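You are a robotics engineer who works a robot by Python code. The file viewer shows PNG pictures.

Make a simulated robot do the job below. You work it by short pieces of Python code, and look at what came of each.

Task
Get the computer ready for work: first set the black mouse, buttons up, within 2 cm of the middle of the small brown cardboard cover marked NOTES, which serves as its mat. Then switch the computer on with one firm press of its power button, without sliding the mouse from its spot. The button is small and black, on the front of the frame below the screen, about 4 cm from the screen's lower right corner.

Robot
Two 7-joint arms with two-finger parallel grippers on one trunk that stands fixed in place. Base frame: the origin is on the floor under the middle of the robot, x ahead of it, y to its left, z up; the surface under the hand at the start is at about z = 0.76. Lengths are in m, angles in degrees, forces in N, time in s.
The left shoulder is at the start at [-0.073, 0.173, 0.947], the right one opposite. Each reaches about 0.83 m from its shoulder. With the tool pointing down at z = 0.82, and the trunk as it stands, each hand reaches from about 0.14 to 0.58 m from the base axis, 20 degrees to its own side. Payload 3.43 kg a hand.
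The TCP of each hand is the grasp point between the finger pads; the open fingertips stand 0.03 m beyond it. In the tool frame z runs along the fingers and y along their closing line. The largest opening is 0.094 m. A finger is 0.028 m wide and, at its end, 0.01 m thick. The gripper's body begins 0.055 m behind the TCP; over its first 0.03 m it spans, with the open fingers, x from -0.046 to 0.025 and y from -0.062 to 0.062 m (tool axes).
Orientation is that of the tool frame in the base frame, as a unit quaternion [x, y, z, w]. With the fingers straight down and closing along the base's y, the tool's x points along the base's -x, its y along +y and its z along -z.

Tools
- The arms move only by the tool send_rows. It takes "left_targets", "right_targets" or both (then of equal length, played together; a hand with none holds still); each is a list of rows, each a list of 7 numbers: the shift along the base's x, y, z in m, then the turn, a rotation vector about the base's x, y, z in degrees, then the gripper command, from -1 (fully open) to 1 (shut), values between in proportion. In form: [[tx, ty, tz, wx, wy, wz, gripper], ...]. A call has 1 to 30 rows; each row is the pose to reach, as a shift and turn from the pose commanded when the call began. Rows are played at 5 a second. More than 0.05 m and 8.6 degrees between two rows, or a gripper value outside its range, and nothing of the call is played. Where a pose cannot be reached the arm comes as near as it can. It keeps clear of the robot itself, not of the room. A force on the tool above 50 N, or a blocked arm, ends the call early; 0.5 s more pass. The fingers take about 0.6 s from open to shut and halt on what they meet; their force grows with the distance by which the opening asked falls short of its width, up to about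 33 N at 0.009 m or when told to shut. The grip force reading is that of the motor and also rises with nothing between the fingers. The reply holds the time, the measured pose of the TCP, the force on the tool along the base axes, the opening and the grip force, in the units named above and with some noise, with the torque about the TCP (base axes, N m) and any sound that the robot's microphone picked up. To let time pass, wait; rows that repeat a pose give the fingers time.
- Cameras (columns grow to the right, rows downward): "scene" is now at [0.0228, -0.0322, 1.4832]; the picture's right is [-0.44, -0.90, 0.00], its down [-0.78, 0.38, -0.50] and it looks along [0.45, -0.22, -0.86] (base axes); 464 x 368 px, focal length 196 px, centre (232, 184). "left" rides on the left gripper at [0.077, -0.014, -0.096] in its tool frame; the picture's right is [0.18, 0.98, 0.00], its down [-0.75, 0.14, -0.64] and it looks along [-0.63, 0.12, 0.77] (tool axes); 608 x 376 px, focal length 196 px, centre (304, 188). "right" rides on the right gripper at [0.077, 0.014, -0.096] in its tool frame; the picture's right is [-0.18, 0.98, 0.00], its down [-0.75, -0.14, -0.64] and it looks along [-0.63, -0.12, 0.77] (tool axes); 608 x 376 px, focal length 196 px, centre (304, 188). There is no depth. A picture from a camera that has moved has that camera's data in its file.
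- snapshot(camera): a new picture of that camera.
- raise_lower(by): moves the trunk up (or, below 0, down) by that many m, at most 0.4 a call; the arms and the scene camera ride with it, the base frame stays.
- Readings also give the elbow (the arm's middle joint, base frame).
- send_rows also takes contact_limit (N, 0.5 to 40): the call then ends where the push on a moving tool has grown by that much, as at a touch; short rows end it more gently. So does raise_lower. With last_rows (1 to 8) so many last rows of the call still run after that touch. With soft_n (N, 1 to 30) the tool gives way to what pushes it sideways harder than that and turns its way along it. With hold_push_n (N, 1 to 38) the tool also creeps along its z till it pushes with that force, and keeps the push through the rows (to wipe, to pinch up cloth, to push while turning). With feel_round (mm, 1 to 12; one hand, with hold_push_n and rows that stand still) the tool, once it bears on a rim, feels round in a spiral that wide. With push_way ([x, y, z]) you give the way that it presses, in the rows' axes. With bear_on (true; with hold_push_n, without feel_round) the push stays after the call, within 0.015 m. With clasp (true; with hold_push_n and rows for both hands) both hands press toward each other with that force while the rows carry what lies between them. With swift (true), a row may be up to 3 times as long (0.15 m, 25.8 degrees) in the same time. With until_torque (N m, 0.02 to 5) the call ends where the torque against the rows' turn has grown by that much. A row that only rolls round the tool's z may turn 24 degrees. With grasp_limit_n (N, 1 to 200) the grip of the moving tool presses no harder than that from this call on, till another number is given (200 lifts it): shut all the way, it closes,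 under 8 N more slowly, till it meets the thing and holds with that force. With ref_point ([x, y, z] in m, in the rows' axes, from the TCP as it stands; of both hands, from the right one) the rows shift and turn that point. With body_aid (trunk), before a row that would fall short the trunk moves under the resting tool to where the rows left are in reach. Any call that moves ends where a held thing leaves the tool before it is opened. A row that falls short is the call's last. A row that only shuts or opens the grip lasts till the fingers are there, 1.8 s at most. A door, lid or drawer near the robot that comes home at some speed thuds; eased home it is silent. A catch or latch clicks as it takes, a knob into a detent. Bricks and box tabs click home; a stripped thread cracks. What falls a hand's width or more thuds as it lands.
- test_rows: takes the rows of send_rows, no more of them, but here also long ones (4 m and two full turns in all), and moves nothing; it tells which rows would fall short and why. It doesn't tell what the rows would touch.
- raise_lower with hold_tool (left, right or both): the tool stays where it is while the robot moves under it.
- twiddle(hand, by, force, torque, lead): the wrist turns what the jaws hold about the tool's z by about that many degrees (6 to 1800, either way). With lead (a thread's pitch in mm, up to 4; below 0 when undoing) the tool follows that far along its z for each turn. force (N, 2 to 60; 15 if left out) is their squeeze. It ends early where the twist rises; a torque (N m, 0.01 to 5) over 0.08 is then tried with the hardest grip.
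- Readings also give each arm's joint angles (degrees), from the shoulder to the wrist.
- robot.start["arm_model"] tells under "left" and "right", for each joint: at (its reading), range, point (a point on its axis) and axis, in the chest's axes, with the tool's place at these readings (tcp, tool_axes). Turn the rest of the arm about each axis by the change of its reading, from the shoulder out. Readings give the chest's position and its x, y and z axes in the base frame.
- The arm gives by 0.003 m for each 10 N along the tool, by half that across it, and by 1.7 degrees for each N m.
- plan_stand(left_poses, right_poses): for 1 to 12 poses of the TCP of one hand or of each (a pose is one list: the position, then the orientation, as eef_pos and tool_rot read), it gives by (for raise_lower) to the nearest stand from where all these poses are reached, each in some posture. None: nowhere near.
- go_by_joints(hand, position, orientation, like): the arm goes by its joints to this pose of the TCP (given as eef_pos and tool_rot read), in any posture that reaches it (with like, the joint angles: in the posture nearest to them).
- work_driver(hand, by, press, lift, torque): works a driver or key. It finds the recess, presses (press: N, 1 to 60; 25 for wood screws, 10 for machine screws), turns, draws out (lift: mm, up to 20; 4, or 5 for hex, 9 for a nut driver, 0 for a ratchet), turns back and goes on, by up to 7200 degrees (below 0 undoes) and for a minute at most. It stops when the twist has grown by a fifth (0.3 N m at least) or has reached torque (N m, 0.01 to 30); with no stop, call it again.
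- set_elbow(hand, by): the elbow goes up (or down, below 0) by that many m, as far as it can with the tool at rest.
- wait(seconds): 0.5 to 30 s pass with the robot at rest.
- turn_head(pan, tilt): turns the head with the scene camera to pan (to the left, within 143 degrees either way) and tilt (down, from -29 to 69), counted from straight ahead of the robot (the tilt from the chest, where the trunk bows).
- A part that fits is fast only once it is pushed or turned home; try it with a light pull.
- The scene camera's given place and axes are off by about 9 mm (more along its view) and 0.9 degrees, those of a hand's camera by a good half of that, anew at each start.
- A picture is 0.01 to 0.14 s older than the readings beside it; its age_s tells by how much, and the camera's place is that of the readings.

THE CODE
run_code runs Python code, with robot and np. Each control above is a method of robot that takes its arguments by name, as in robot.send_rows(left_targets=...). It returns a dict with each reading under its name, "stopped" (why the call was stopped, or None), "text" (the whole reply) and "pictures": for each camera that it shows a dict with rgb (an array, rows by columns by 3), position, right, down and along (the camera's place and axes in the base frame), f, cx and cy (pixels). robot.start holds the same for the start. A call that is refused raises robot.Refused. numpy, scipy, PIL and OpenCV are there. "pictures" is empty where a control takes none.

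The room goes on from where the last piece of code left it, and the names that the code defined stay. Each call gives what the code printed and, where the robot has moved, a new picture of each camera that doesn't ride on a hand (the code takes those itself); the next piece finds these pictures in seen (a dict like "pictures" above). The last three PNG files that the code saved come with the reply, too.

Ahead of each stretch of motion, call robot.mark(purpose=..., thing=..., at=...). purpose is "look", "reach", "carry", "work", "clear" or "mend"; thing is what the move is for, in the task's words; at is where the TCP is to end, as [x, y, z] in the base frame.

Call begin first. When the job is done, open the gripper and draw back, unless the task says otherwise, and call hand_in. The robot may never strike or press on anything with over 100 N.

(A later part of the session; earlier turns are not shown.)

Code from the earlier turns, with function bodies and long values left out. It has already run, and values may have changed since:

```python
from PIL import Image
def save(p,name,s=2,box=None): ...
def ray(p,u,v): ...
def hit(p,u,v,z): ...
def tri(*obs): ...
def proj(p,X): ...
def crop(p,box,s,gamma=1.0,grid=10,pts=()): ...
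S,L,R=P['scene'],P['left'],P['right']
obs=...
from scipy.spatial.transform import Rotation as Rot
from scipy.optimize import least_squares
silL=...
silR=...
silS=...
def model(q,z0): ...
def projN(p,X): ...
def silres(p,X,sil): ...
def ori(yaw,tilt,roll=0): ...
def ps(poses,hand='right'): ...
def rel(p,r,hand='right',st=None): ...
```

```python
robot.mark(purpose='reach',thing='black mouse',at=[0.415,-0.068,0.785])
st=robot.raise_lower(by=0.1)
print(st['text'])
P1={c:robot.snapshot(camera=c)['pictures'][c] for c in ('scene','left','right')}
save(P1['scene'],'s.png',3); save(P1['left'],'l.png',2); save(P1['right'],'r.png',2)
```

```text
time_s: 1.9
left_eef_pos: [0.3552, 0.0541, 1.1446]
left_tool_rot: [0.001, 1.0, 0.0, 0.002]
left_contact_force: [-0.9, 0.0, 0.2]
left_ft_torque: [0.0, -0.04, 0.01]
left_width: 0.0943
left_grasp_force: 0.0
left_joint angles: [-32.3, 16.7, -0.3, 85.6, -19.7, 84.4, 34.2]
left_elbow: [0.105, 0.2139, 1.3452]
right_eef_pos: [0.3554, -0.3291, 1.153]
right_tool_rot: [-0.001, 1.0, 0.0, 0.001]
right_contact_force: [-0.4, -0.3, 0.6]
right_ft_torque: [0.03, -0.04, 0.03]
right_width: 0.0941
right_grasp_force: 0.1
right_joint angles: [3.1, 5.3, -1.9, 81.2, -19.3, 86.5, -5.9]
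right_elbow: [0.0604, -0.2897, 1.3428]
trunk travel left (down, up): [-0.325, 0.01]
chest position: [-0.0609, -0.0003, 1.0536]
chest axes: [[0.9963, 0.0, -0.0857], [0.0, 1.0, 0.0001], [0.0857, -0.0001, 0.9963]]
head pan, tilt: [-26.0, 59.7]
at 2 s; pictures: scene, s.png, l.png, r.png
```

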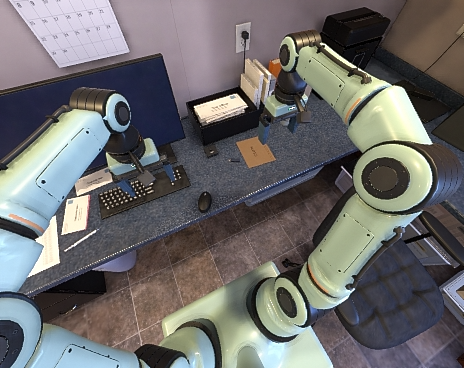

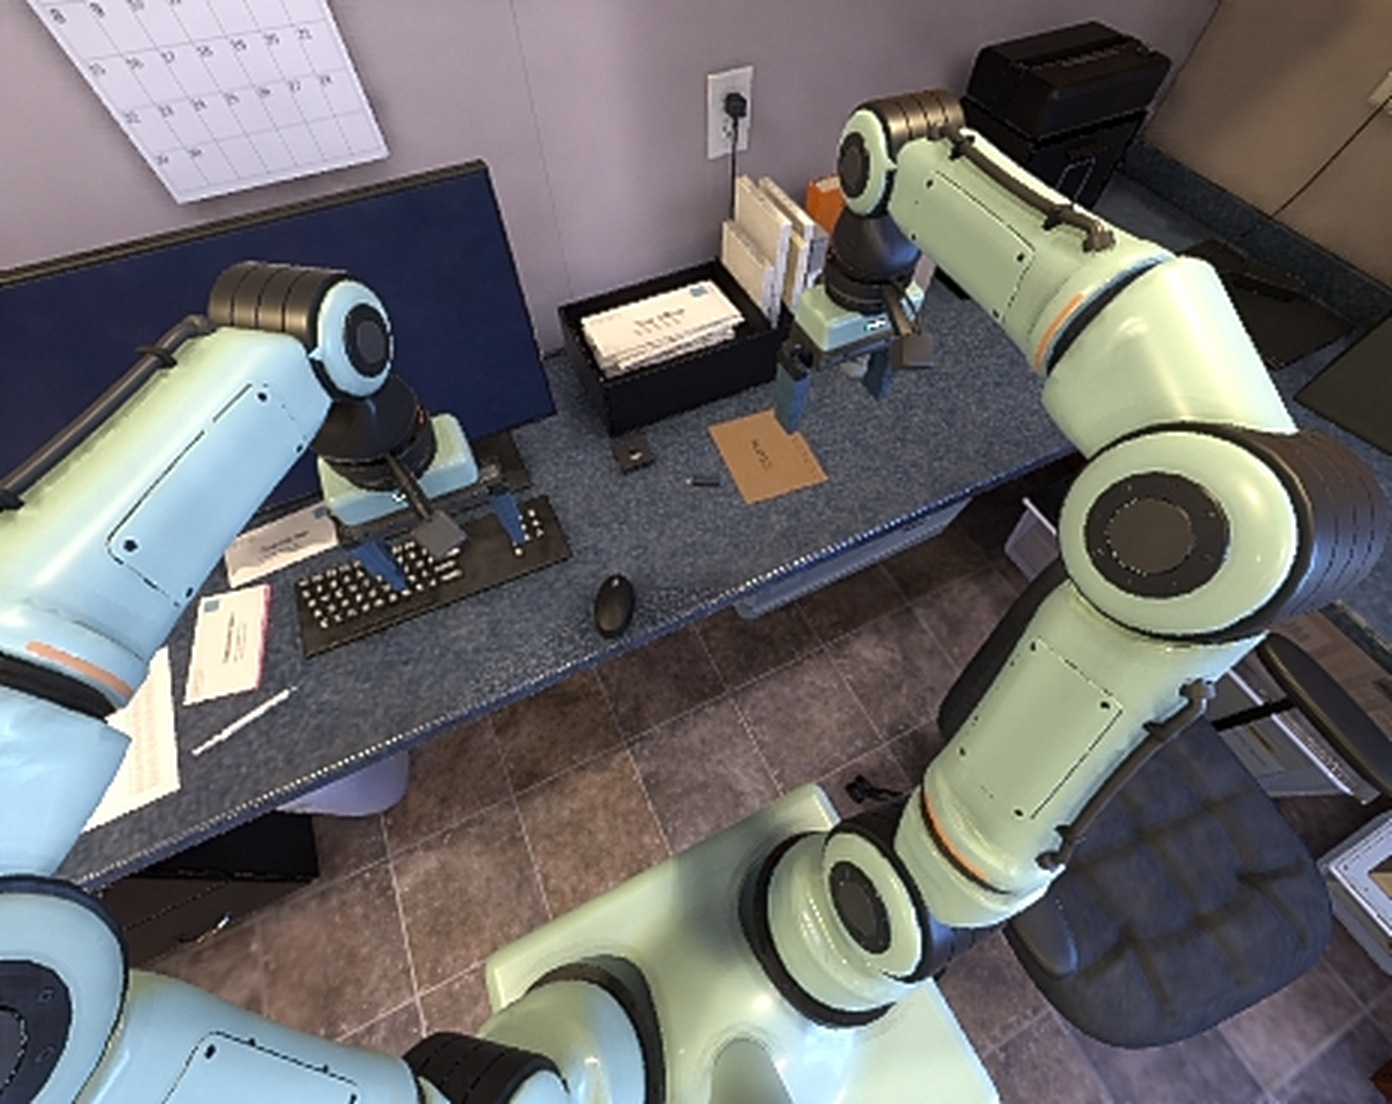

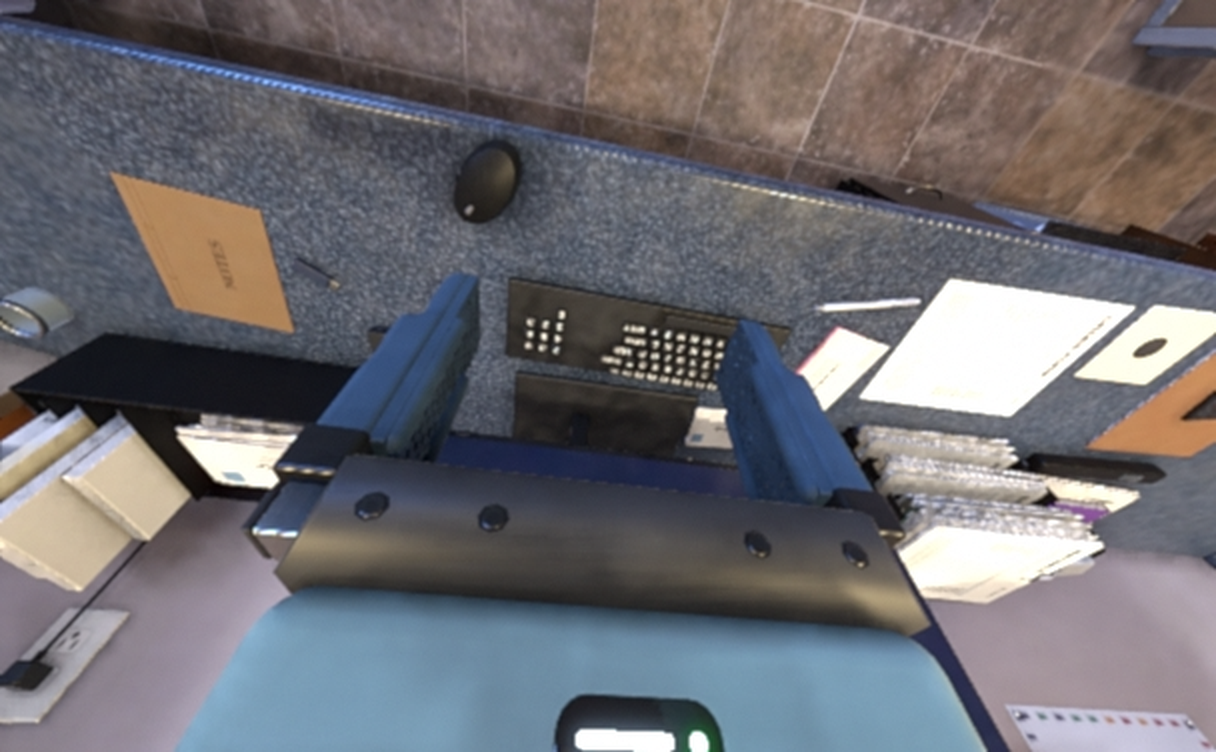

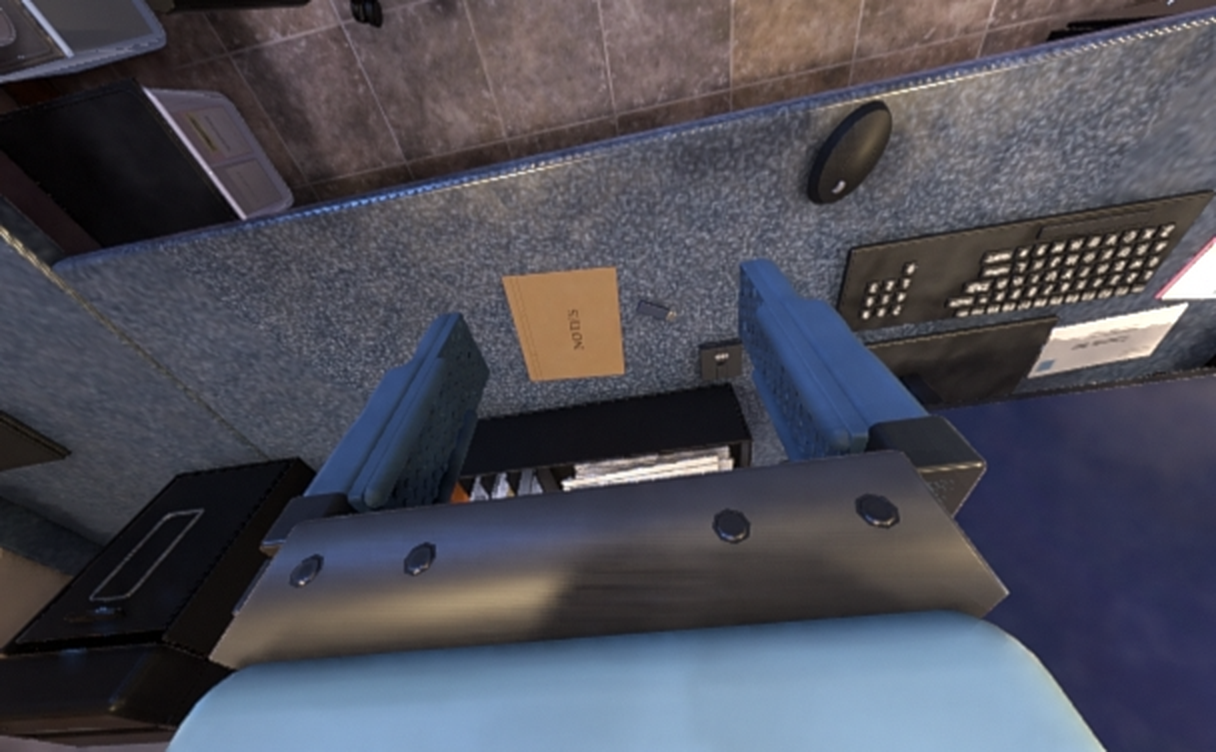

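```python
S1,L1,R1=P1['scene'],P1['left'],P1['right']
crop(L1,(205,180,300,245),14,0.5).save('l.png')
crop(S1,(150,110,290,215),9,0.6).save('s.png')
crop(R1,(240,40,460,220),6,0.7).save('r.png')
print(proj(L1,[0.7666,-0.1251,0.8582]),proj(L1,[0.768,-0.09,0.85]))
print(robot.test_rows(right_targets=[rel([0.37,-0.06,0.88],ori(-30,30),st=st)+[-1],rel([0.41,-0.065,0.785],ori(-30,30),st=st)+[-1]])['text'])
for tilt in (15,20,25,30):
    print(tilt,robot.test_rows(right_targets=[rel([0.59,-0.43,0.785],ori(-25,tilt),st=st)+[0]])['text'])
for x in (0.74,0.75,0.76,0.77):
    print(x,robot.test_rows(right_targets=[rel([x,-0.09,0.86],ori(5,80),st=st)+[0]])['text'])
```

```text
[219.26421544 220.17134653] [232.24100356 219.81218027]
every row is in reach
15 every row is in reach
20 every row is in reach
25 every row is in reach
30 every row is in reach
0.74 every row is in reach
0.75 every row is in reach
0.76 every row is in reach
0.77 every row is in reach
at 2 s; pictures: scene, l.png, s.png, r.png
```

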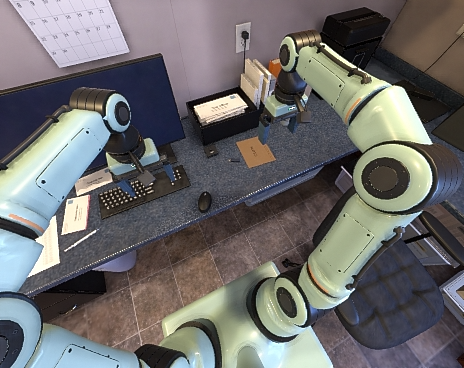

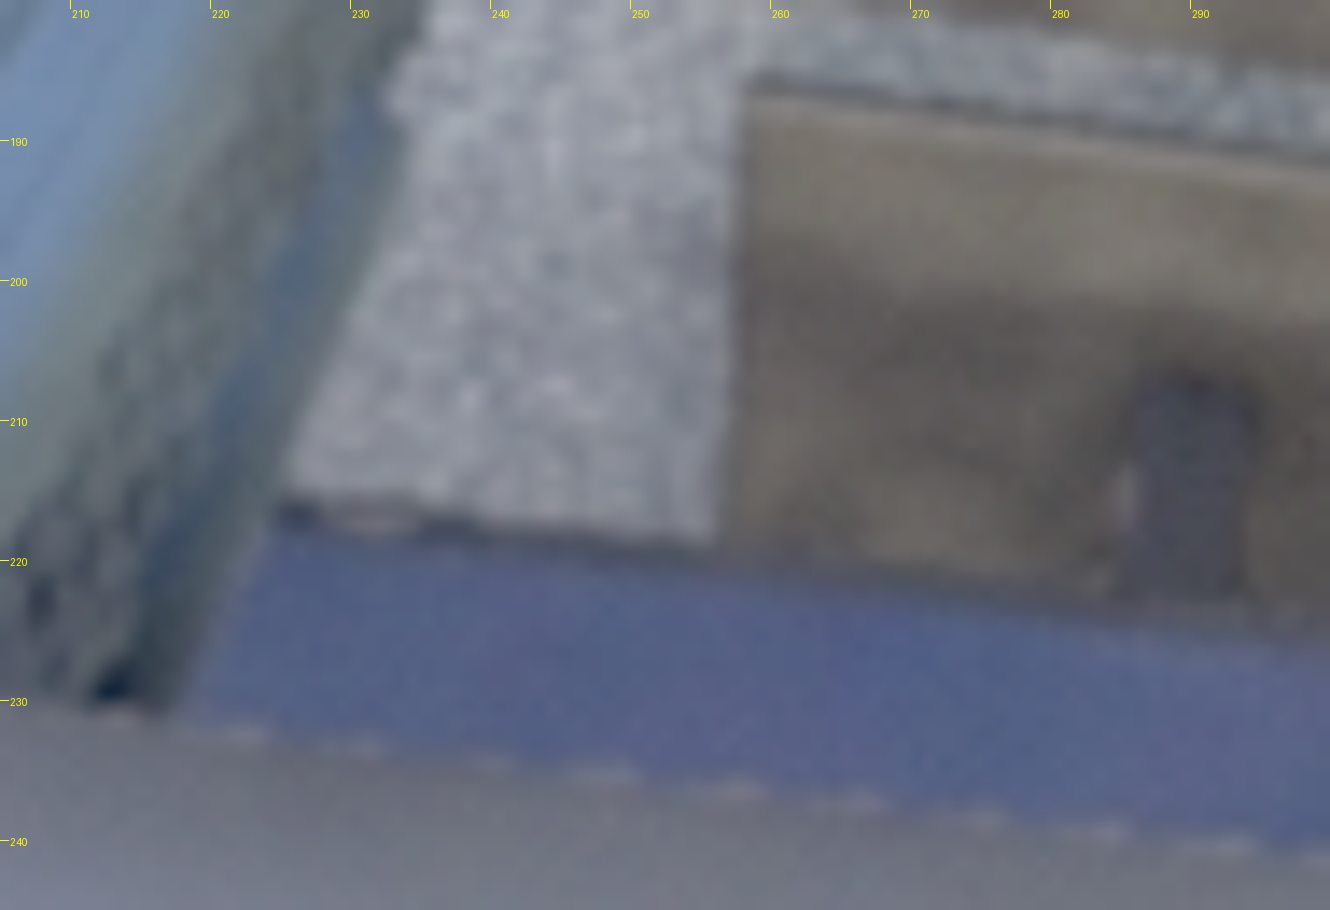

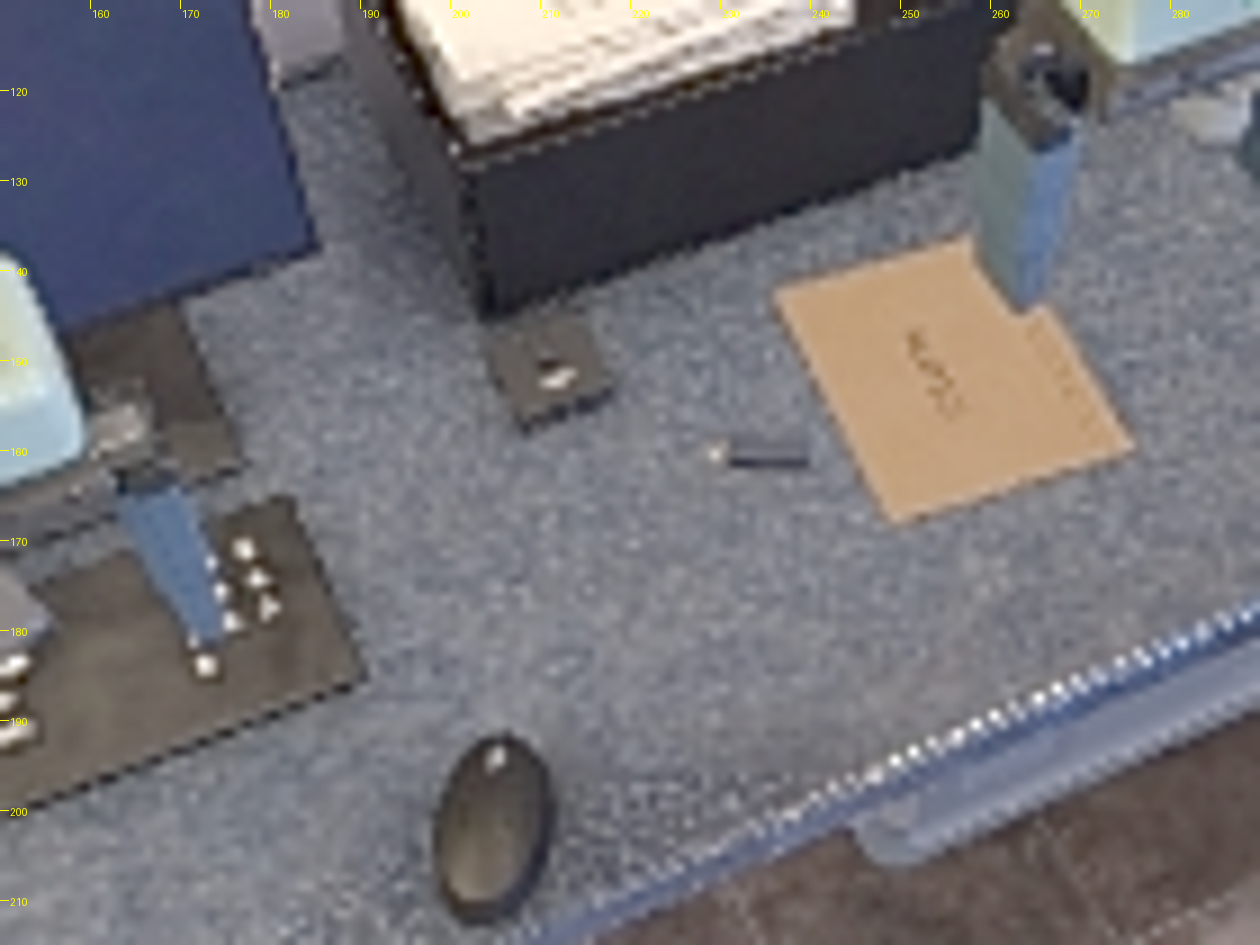

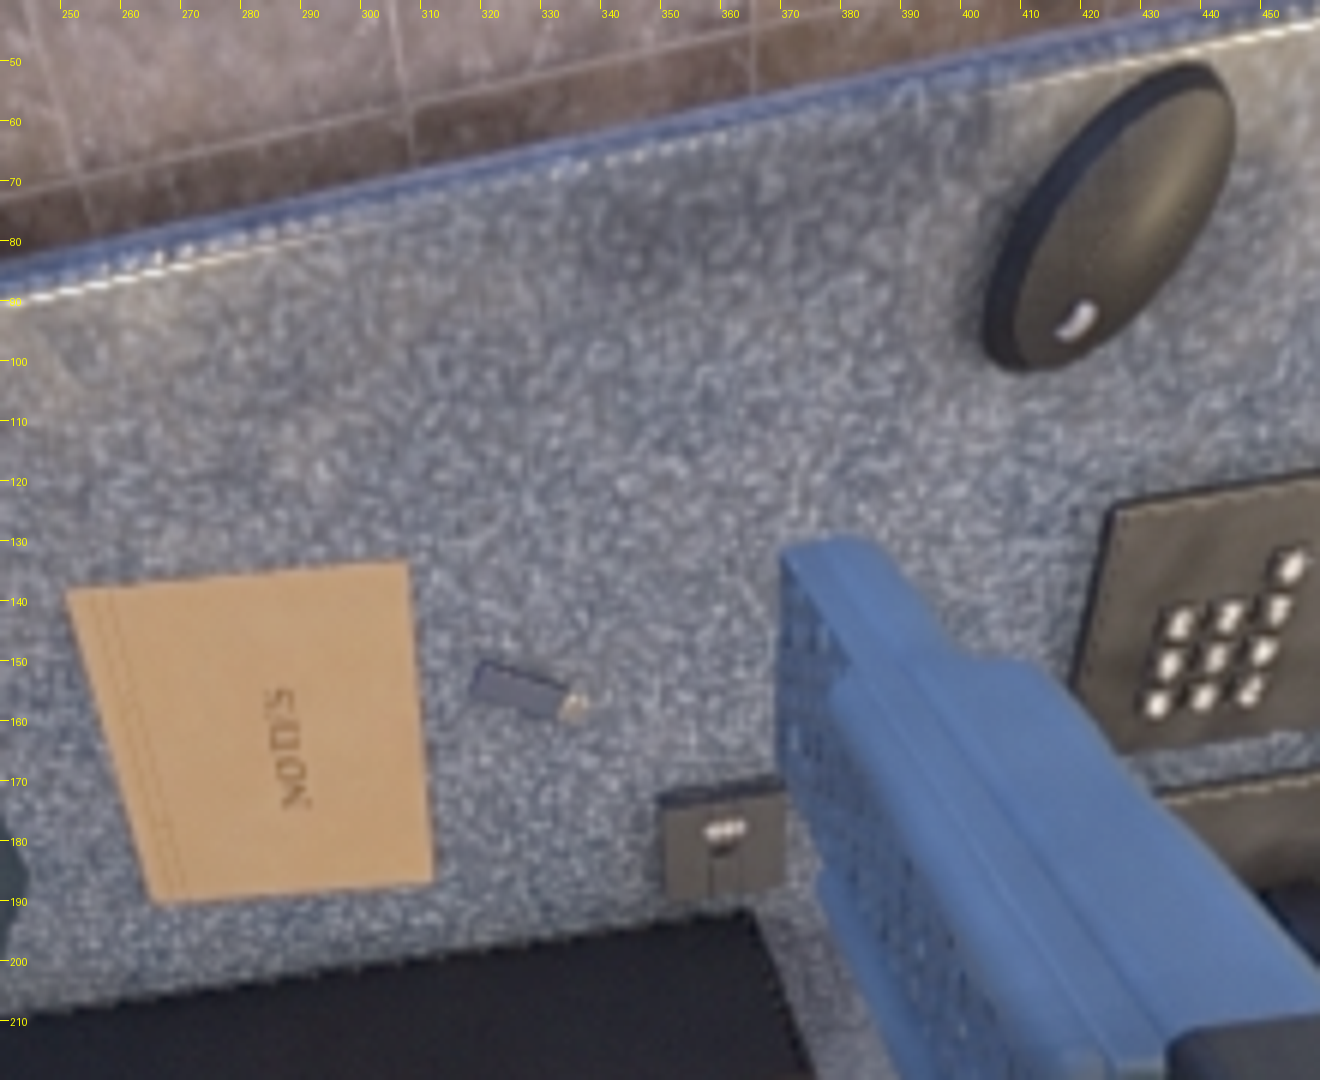

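```python
from scipy.spatial.transform import Slerp
from scipy.interpolate import PchipInterpolator
cmd={h:(np.array(st[h+'_eef_pos']),Rot.from_quat(st[h+'_tool_rot'])) for h in('left','right')}
def path(hand,wps,g,n=None,vmax=0.04,wmax=7):
    """wps: list of (pos,rot); smooth eased path, rows relative to cmd"""
    p0,r0=cmd[hand]
    Ps=np.array([p0]+[w[0] for w in wps],float); Vs=np.array([[0,0,0]]+[(w[1]*r0.inv()).as_rotvec(degrees=True) for w in wps])
    seg=np.maximum(np.linalg.norm(np.diff(Ps,axis=0),axis=1)/vmax,np.linalg.norm(np.diff(Vs,axis=0),axis=1)/wmax)+1e-6
    s=np.r_[0,np.cumsum(seg)]
    f=PchipInterpolator(s/s[-1],np.c_[Ps-p0,Vs])
    n=n or int(np.ceil(s[-1]*1.35))+1
    t=np.arange(1,n+1)/n; t=0.5*t+0.5*(t*t*(3-2*t))
    G=np.interp(np.arange(1,n+1)/n,[0,1],g) if np.ndim(g) else np.full(n,g)
    return [list(map(float,f(x)))+[float(gg)] for x,gg in zip(t,G)]
def send(right=None,left=None,**kw):
    global st
    a={}
    if right: a['right_targets']=right
    if left: a['left_targets']=left
    st=robot.send_rows(**a,**kw)
    for h,rows in(('right',right),('left',left)):
        if rows:
            if st['stopped']: cmd[h]=(np.array(st[h+'_eef_pos']),Rot.from_quat(st[h+'_tool_rot']))
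            else: cmd[h]=(cmd[h][0]+rows[-1][:3],Rot.from_rotvec(rows[-1][3:6],degrees=True)*cmd[h][1])
    print(st['text']); return st
Rg=ori(-30,22)
zdir=Rg.apply([0,0,1])
mouse=np.array([0.4223,-0.072,0.765])
pre=mouse-zdir*0.115
rr=path('right',[(np.array([0.365,-0.15,0.95]),ori(-22,16)),(pre,Rg)],-1)
ll=path('left',[(cmd['left'][0]+[0,0.14,0],cmd['left'][1])],-1,n=8); ll+= [ll[-1]]*(len(rr)-8)
print(pre,len(rr)); t=robot.test_rows(right_targets=rr,left_targets=ll)['text']; print(t)
if 'every row' in t:
    robot.mark(purpose='reach',thing='black mouse',at=list(map(float,pre)))
    send(rr,ll)
    P2={c:robot.snapshot(camera=c)['pictures'][c] for c in ('scene','left','right')}
    save(P2['scene'],'s.png',3); save(P2['left'],'l.png',2); save(P2['right'],'r.png',2)
```

```text
[ 0.38499183 -0.05046012  0.87162614] 15
every row is in reach
time_s: 5.5
left_eef_pos: [0.3585, 0.1948, 1.1473]
left_tool_rot: [0.001, 1.0, 0.0, 0.001]
left_contact_force: [0.0, -0.8, 0.1]
left_ft_torque: [-0.01, -0.02, 0.03]
left_width: 0.0943
left_grasp_force: 0.1
left_joint angles: [-20.5, 6.6, -6.6, 89.4, -20.0, 84.1, 15.2]
left_elbow: [0.0696, 0.2621, 1.3483]
right_eef_pos: [0.3878, -0.0508, 0.8719]
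right_tool_rot: [0.255, 0.948, -0.051, 0.184]
right_contact_force: [-0.1, 0.5, 0.2]
right_ft_torque: [-0.04, 0.03, 0.01]
right_width: 0.0941
right_grasp_force: 0.1
right_joint angles: [-28.9, 37.6, -4.2, 116.5, -69.6, 37.9, 113.5]
right_elbow: [0.1875, -0.154, 1.2901]
left joints allow a turn about the tool's z of: [190.0, -160.0]
right joints allow a turn about the tool's z of: [170.0, -290.0]
trunk travel left (down, up): [-0.325, 0.01]
chest position: [-0.0599, 0.0001, 1.0541]
chest axes: [[0.9962, 0.0, -0.0871], [0.0, 1.0, 0.0001], [0.0871, -0.0001, 0.9962]]
head pan, tilt: [-26.0, 59.7]
at 5 s; pictures: scene, s.png, l.png, r.png
```

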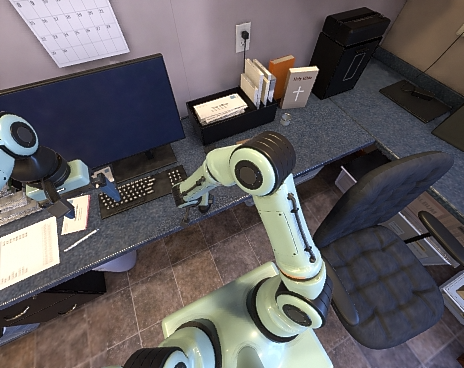

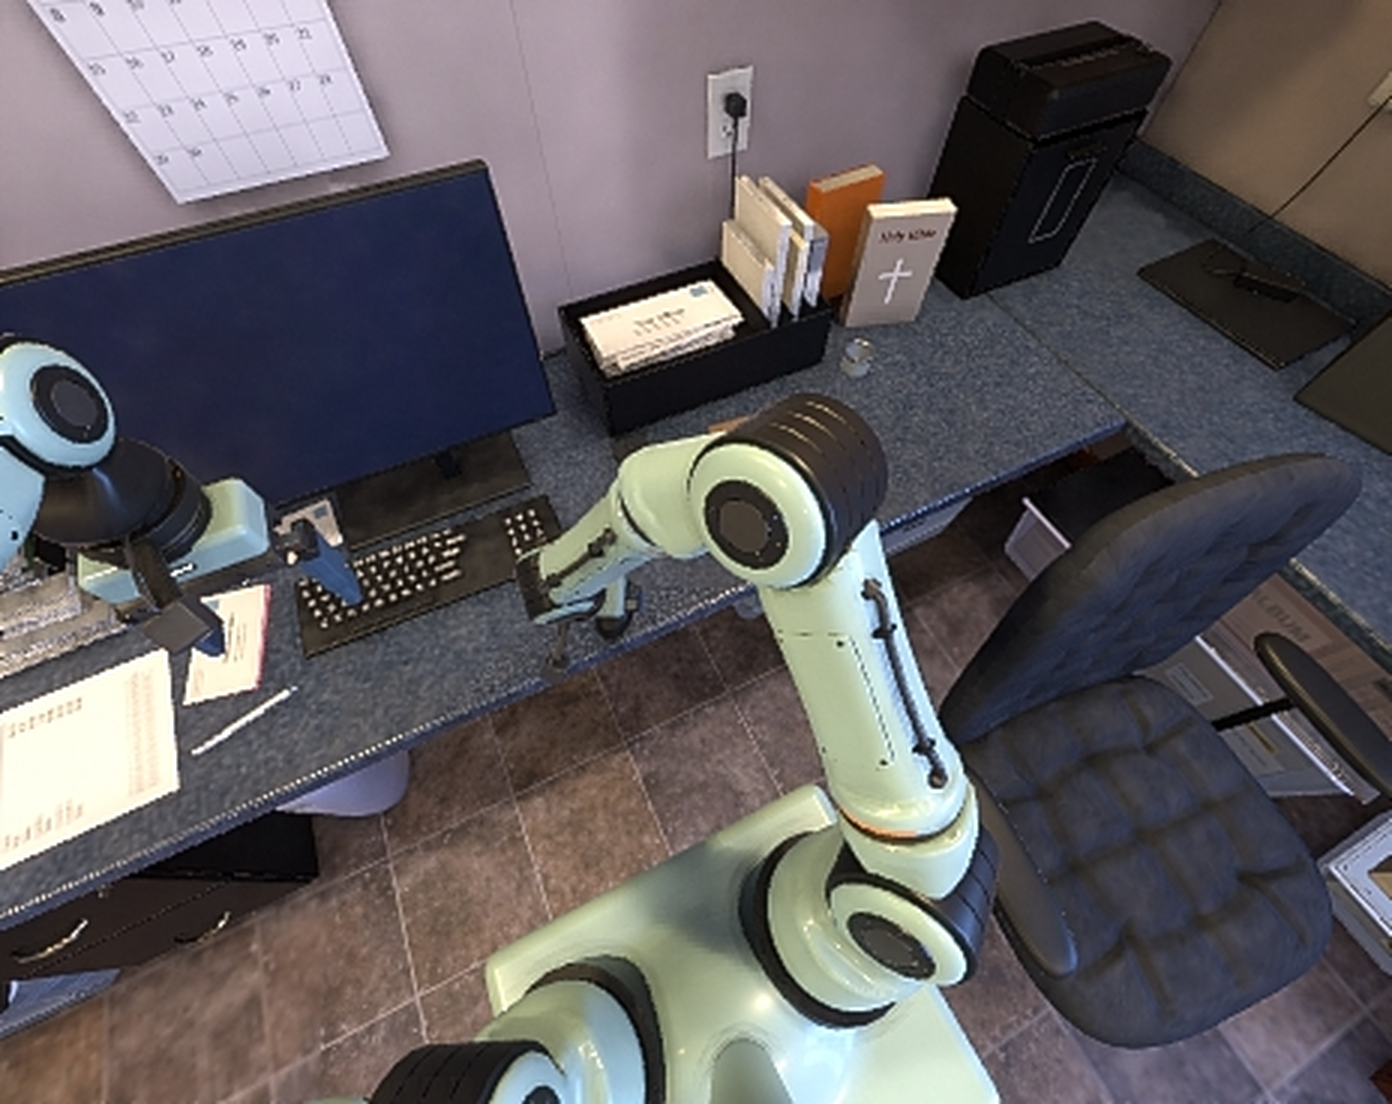

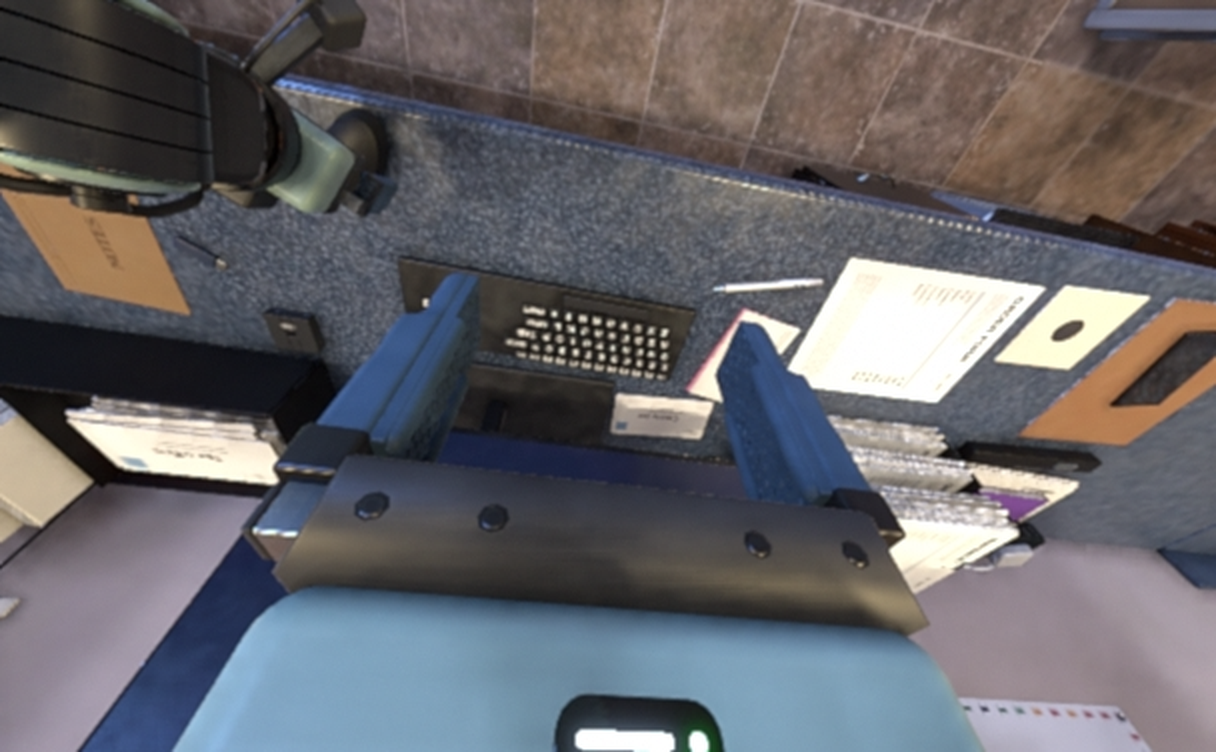

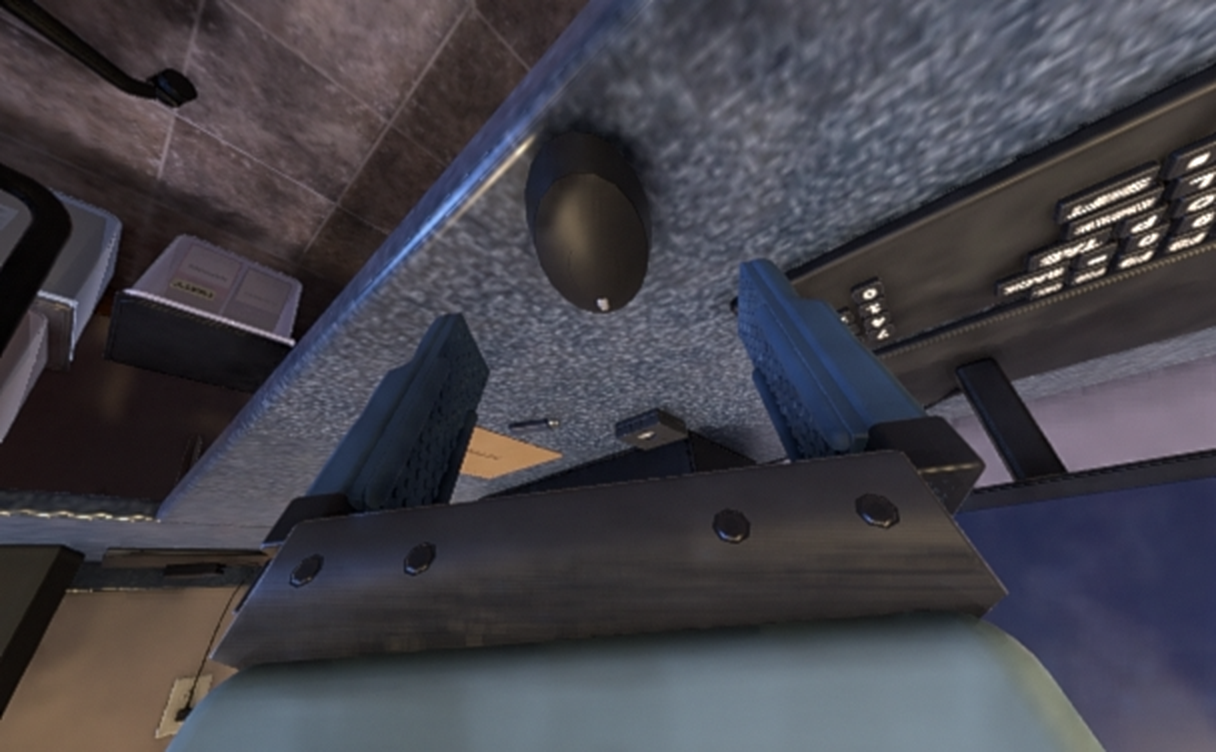

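```python
S2,L2,R2=P2['scene'],P2['left'],P2['right']
crop(R2,(220,50,400,250),6,0.6).save('r.png')
crop(L1,(45,55,305,190),6,0.7).save('l.png')
crop(L2,(0,80,220,190),7,0.7).save('l2.png')
print(R2['position'])
```

```text
[0.3035 0.0156 0.9318]
at 5 s; pictures: r.png, l.png, l2.png
```

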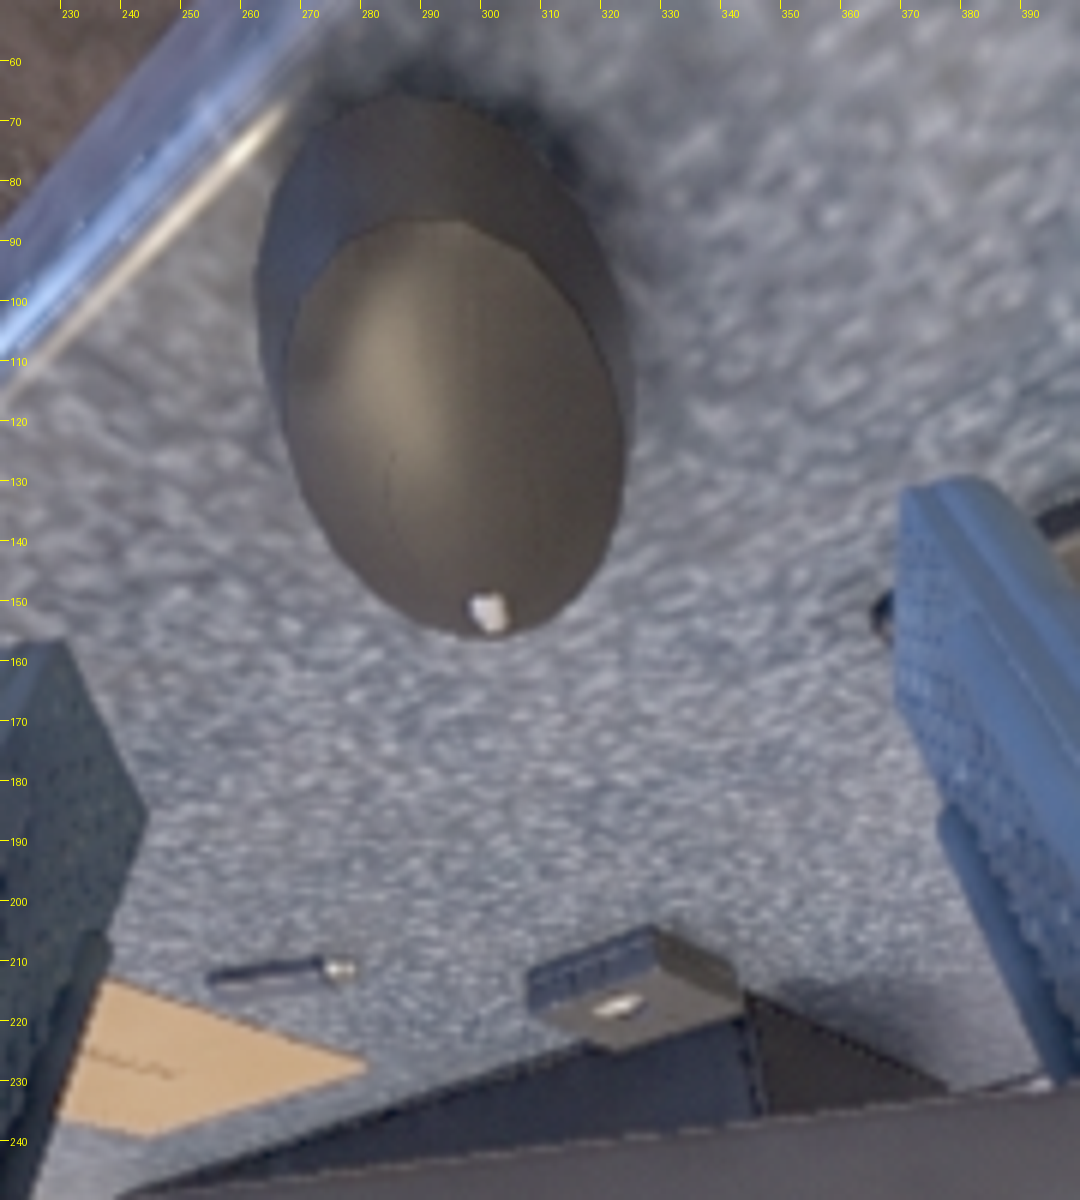

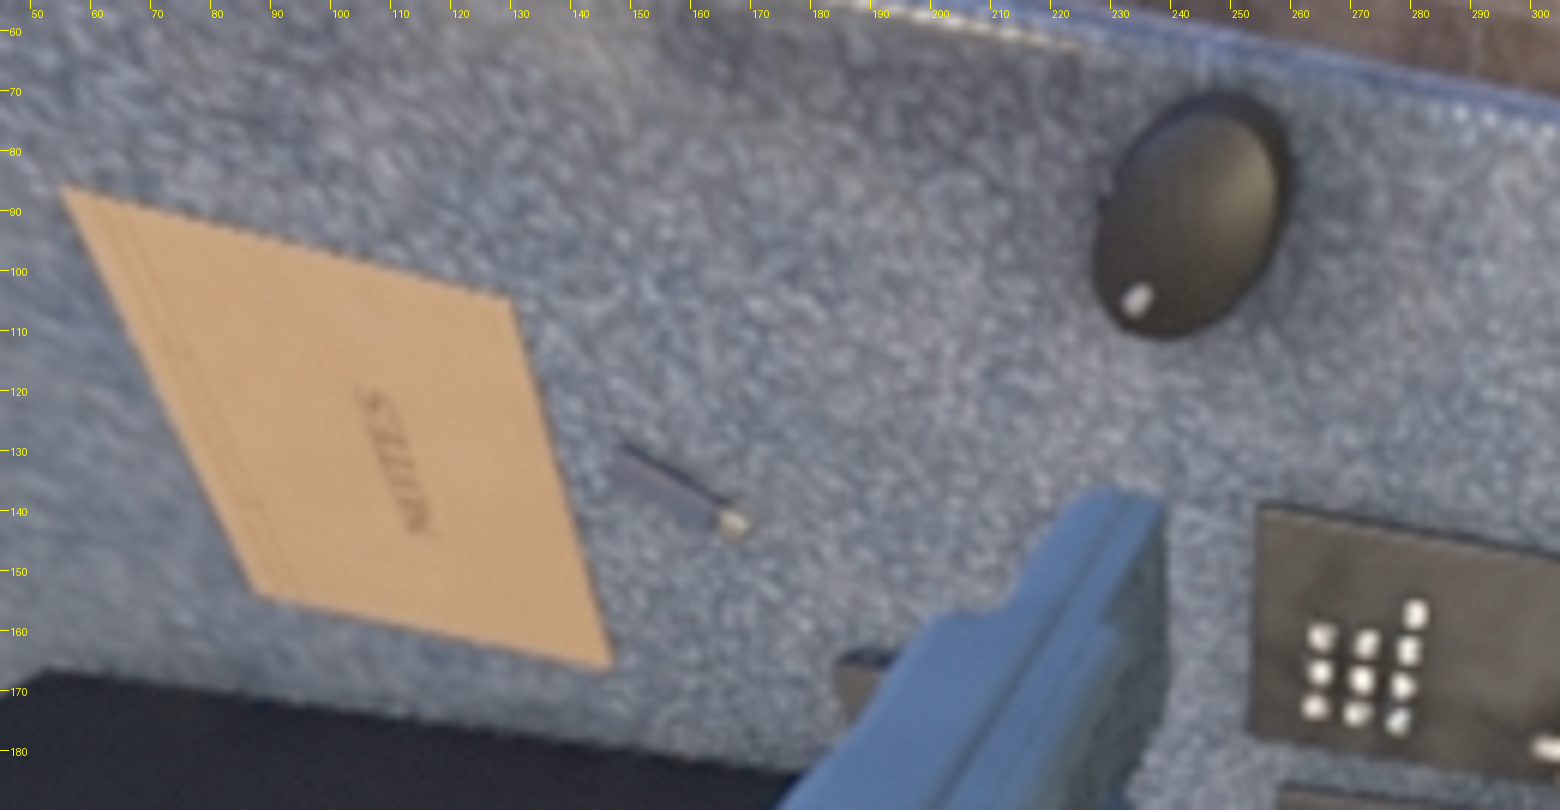

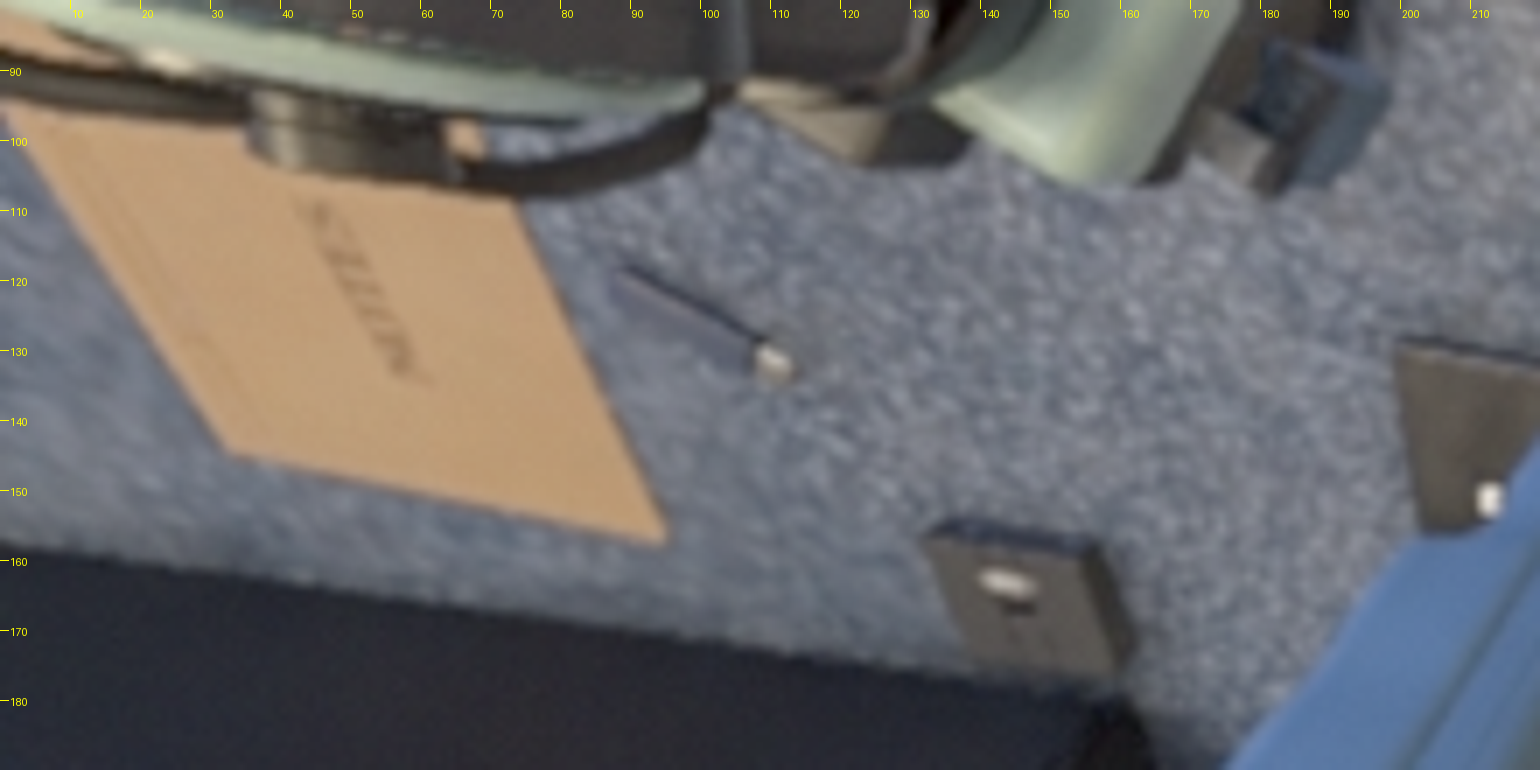

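```python
V={'S':(S,'s'),'L':(L,'l'),'R':(R,'r'),'S1':(S1,'s'),'L1':(L1,'l'),'R1':(R1,'r'),'L2':(L2,'l'),'R2':(R2,'r')}
def c(x,y,s,o): return (x/s+o[0],y/s+o[1])
s1=lambda x,y:c(x,y,9,(150,110)); l1=lambda x,y:c(x,y,6,(45,55)); r1=lambda x,y:c(x,y,6,(240,40)); l2=lambda x,y:c(x,y,7,(0,80)); r2=lambda x,y:c(x,y,6,(220,50))
O={k:{n:q for n,q in zip('SLR',o) if q} for k,o in obs.items()}
O['nearleft'].update(S1=s1(897,526),L1=l1(512,301),R1=r1(407,561))
O['nearright'].update(S1=s1(1137,447),L1=l1(57,183),R1=r1(66,590))
O['farleft'].update(S1=s1(772,290),L1=l1(614,671),R1=r1(435,881),L2=l2(669,544),R2=r2(370,1068))
O['farright'].update(L1=l1(256,594),R1=r1(153,905),L2=l2(228,452),R2=r2(150,1138))
O['wheel'].update(S1=s1(496,756),L1=l1(1137,300),R1=r1(1078,320),R2=r2(489,611))
O['usb'].update(S1=s1(716,454),L1=l1(734,523),R1=r1(574,706),L2=l2(773,362),R2=r2(341,969))
O['kb'].update(S1=s1(366,680),L1=l1(1257,507),R1=r1(1115,511),L2=l2(1396,346))
O['key']=dict(S=c(558,380,8,(140,90)),R=c(699,805,5,(230,40)),S1=s1(557,378),R1=r1(725,829),L2=l2(1007,583),R2=r2(617,1005))
O['k0']=dict(R=c(1266,569,5,(230,40)),S1=s1(206,664),R1=r1(1292,565),L1=l1(1416,613))
O['k9']=dict(R=c(1121,693,5,(230,40)),S1=s1(244,548),R1=r1(1157,705),L1=l1(1316,706),L=c(1291,677,5,(0,60)),S=c(252,541,8,(140,90)))
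O['btn']=dict(L1=(231.7,217.0),S=(173.5,121.6),S1=(179.2,139.7))
def corr(p,e):
    M=np.c_[p['right'],p['down'],p['along']]
    U,_,Vt=np.linalg.svd(M);M=U@Vt
    M2=M@Rot.from_rotvec(e[3:]).as_matrix()
    q=dict(p);q.update(position=p['position']+M@e[:3],right=M2[:,0],down=M2[:,1],along=M2[:,2]);return q
def BA(extra=None):
    names=list(O)
    x0=np.r_[np.zeros(18),np.concatenate([tri(*[(V[n][0],*q) for n,q in O[k].items()])[0] for k in names])]
    sig={'s':[.005,.005,.008]+[np.radians(.55)]*3,'l':[.003,.003,.004]+[np.radians(.33)]*3,'r':[.003,.003,.004]+[np.radians(.33)]*3}
    def f(x):
        E=dict(s=x[:6],l=x[6:12],r=x[12:18]);C={n:corr(p,E[m]) for n,(p,m) in V.items()}
        X=dict(zip(names,x[18:].reshape(-1,3)));r=[]
        for k in names:
            for n,q in O[k].items(): r+=list((proj(C[n],X[k])-q)/0.5)
        for m in 'slr': r+=list(E[m]/sig[m])
        zs=np.array([X[k][2] for k in('nearleft','nearright','farleft','farright')]); r+=list((zs-zs.mean())/0.0005)
        if extra: r+=list(extra(X,E))
        return np.array(r)
    s=least_squares(f,x0,loss='soft_l1',f_scale=2)
    cov=np.linalg.inv(s.jac.T@s.jac);sd=np.sqrt(np.diag(cov))
    E=dict(s=s.x[:6],l=s.x[6:12],r=s.x[12:18]);X=dict(zip(names,s.x[18:].reshape(-1,3)))
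    print('rms',np.sqrt(np.mean(s.fun**2)))
    for m in E: print(m,(E[m][:3]*1000).round(1),np.degrees(E[m][3:]).round(2))
    for k,d in zip(names,sd[18:].reshape(-1,3)): print(k,X[k].round(4),(d*1000).round(1))
    return X,E
X,E=BA()
cov_c=np.mean([X[k] for k in('nearleft','nearright','farleft','farright')],axis=0);print('cover',cov_c)
silR2=np.array([(405,92),(470,105),(540,152),(595,232),(628,330),(634,420),(618,530),(570,605),(490,641),(410,622),(335,555),(285,445),(257,310),(268,205),(320,125)])/6+(220,50)
def model2(q,z0):
    x,y,yaw,a,b,h0,h1,k=q
    t=np.linspace(0,2*np.pi,72,endpoint=False);pts=[np.c_[a*np.cos(t),b*np.sin(t),0*t]]
    for ph in np.linspace(0,np.pi/2,12):
        pts.append(np.c_[k*a*np.cos(t)*np.cos(ph),k*b*np.sin(t)*np.cos(ph),0*t+h0+h1*np.sin(ph)])
    return Rot.from_euler('z',yaw).apply(np.vstack(pts))+[x,y,z0]
z0=cov_c[2]-0.0005
f=lambda q: sum([silres(corr(p,E[m]),model2(q,z0),sl) for p,m,sl in((L,'l',silL),(R,'r',silR),(S,'s',silS),(R2,'r',silR2))],[])
s=least_squares(f,[0.422,-0.072,-0.5,0.05,0.03,0.02,0.015,0.95],diff_step=1e-3,x_scale=[.01,.01,.1,.01,.01,.01,.01,.1])
mq=s.x;print(s.x.round(4),np.degrees(s.x[2]),np.sqrt(np.mean(s.fun**2)))
Image.new('RGB',(8,8)).save('n.png')
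```

```text
rms 0.7210001362666802
s [-3.3  6.  14.4] [-0.19 -0.61 -0.21]
l [  1.6  -3.8 -13.4] [-0.2  -0.13 -0.18]
r [-1.1  2.8 -0.4] [0.51 0.42 0.19]
nearleft [ 0.4964 -0.3427  0.7649] [1.6 2.3 2.9]
nearright [ 0.4825 -0.4934  0.765 ] [1.7 2.6 2.9]
farleft [ 0.6775 -0.359   0.7651] [1.7 2.5 2.9]
farright [ 0.6642 -0.5111  0.7651] [1.8 2.8 2.9]
wheel [ 0.438  -0.0888  0.796 ] [1.9 2.1 2.6]
usb [ 0.5796 -0.2769  0.7691] [1.6 2.3 2.8]
kb [ 0.5279 -0.0473  0.7701] [2.  2.3 3. ]
key [ 0.6556 -0.2109  0.7842] [1.7 2.4 2.8]
k0 [0.5618 0.0266 0.7816] [2.5 2.6 3.5]
k9 [ 0.6232 -0.0146  0.7816] [2.4 2.4 3.2]
btn [ 0.6917 -0.0777  0.9039] [9.8 3.2 8.6]
cover [ 0.58016738 -0.42656217  0.76501794]
[ 0.4154 -0.0746 -0.5278  0.0492  0.0293  0.0047  0.0389  1.0403] -30.24118505777071 0.43351687732367994
at 5 s; pictures: n.png
```

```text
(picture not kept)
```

```python
def pose(st,h='right'): return np.array(st[h+'_eef_pos']),Rot.from_quat(st[h+'_tool_rot'])
p,r=pose(st)
tips=[p+r.apply([sx*0.014,sy*0.047,0.03]) for sx in(-1,1) for sy in(-1,1)]
C=corr(R2,E['r'])
pts=[proj(C,t) for t in tips]; print(np.round(pts,1), np.round([proj(R2,t) for t in tips],1))
pts+=list(projN(C,model2(mq,z0)[:72:2]))
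crop(R2,(200,50,420,230),6,0.5,pts=pts).save('r.png')
```

```text
[[249.9 181.9]
 [367.2 163.5]
 [236.2 151.9]
 [367.9 128.7]] [[250.  183.3]
 [367.6 165.4]
 [236.1 153.7]
 [368.4 130.8]]
at 5 s; pictures: r.png
```

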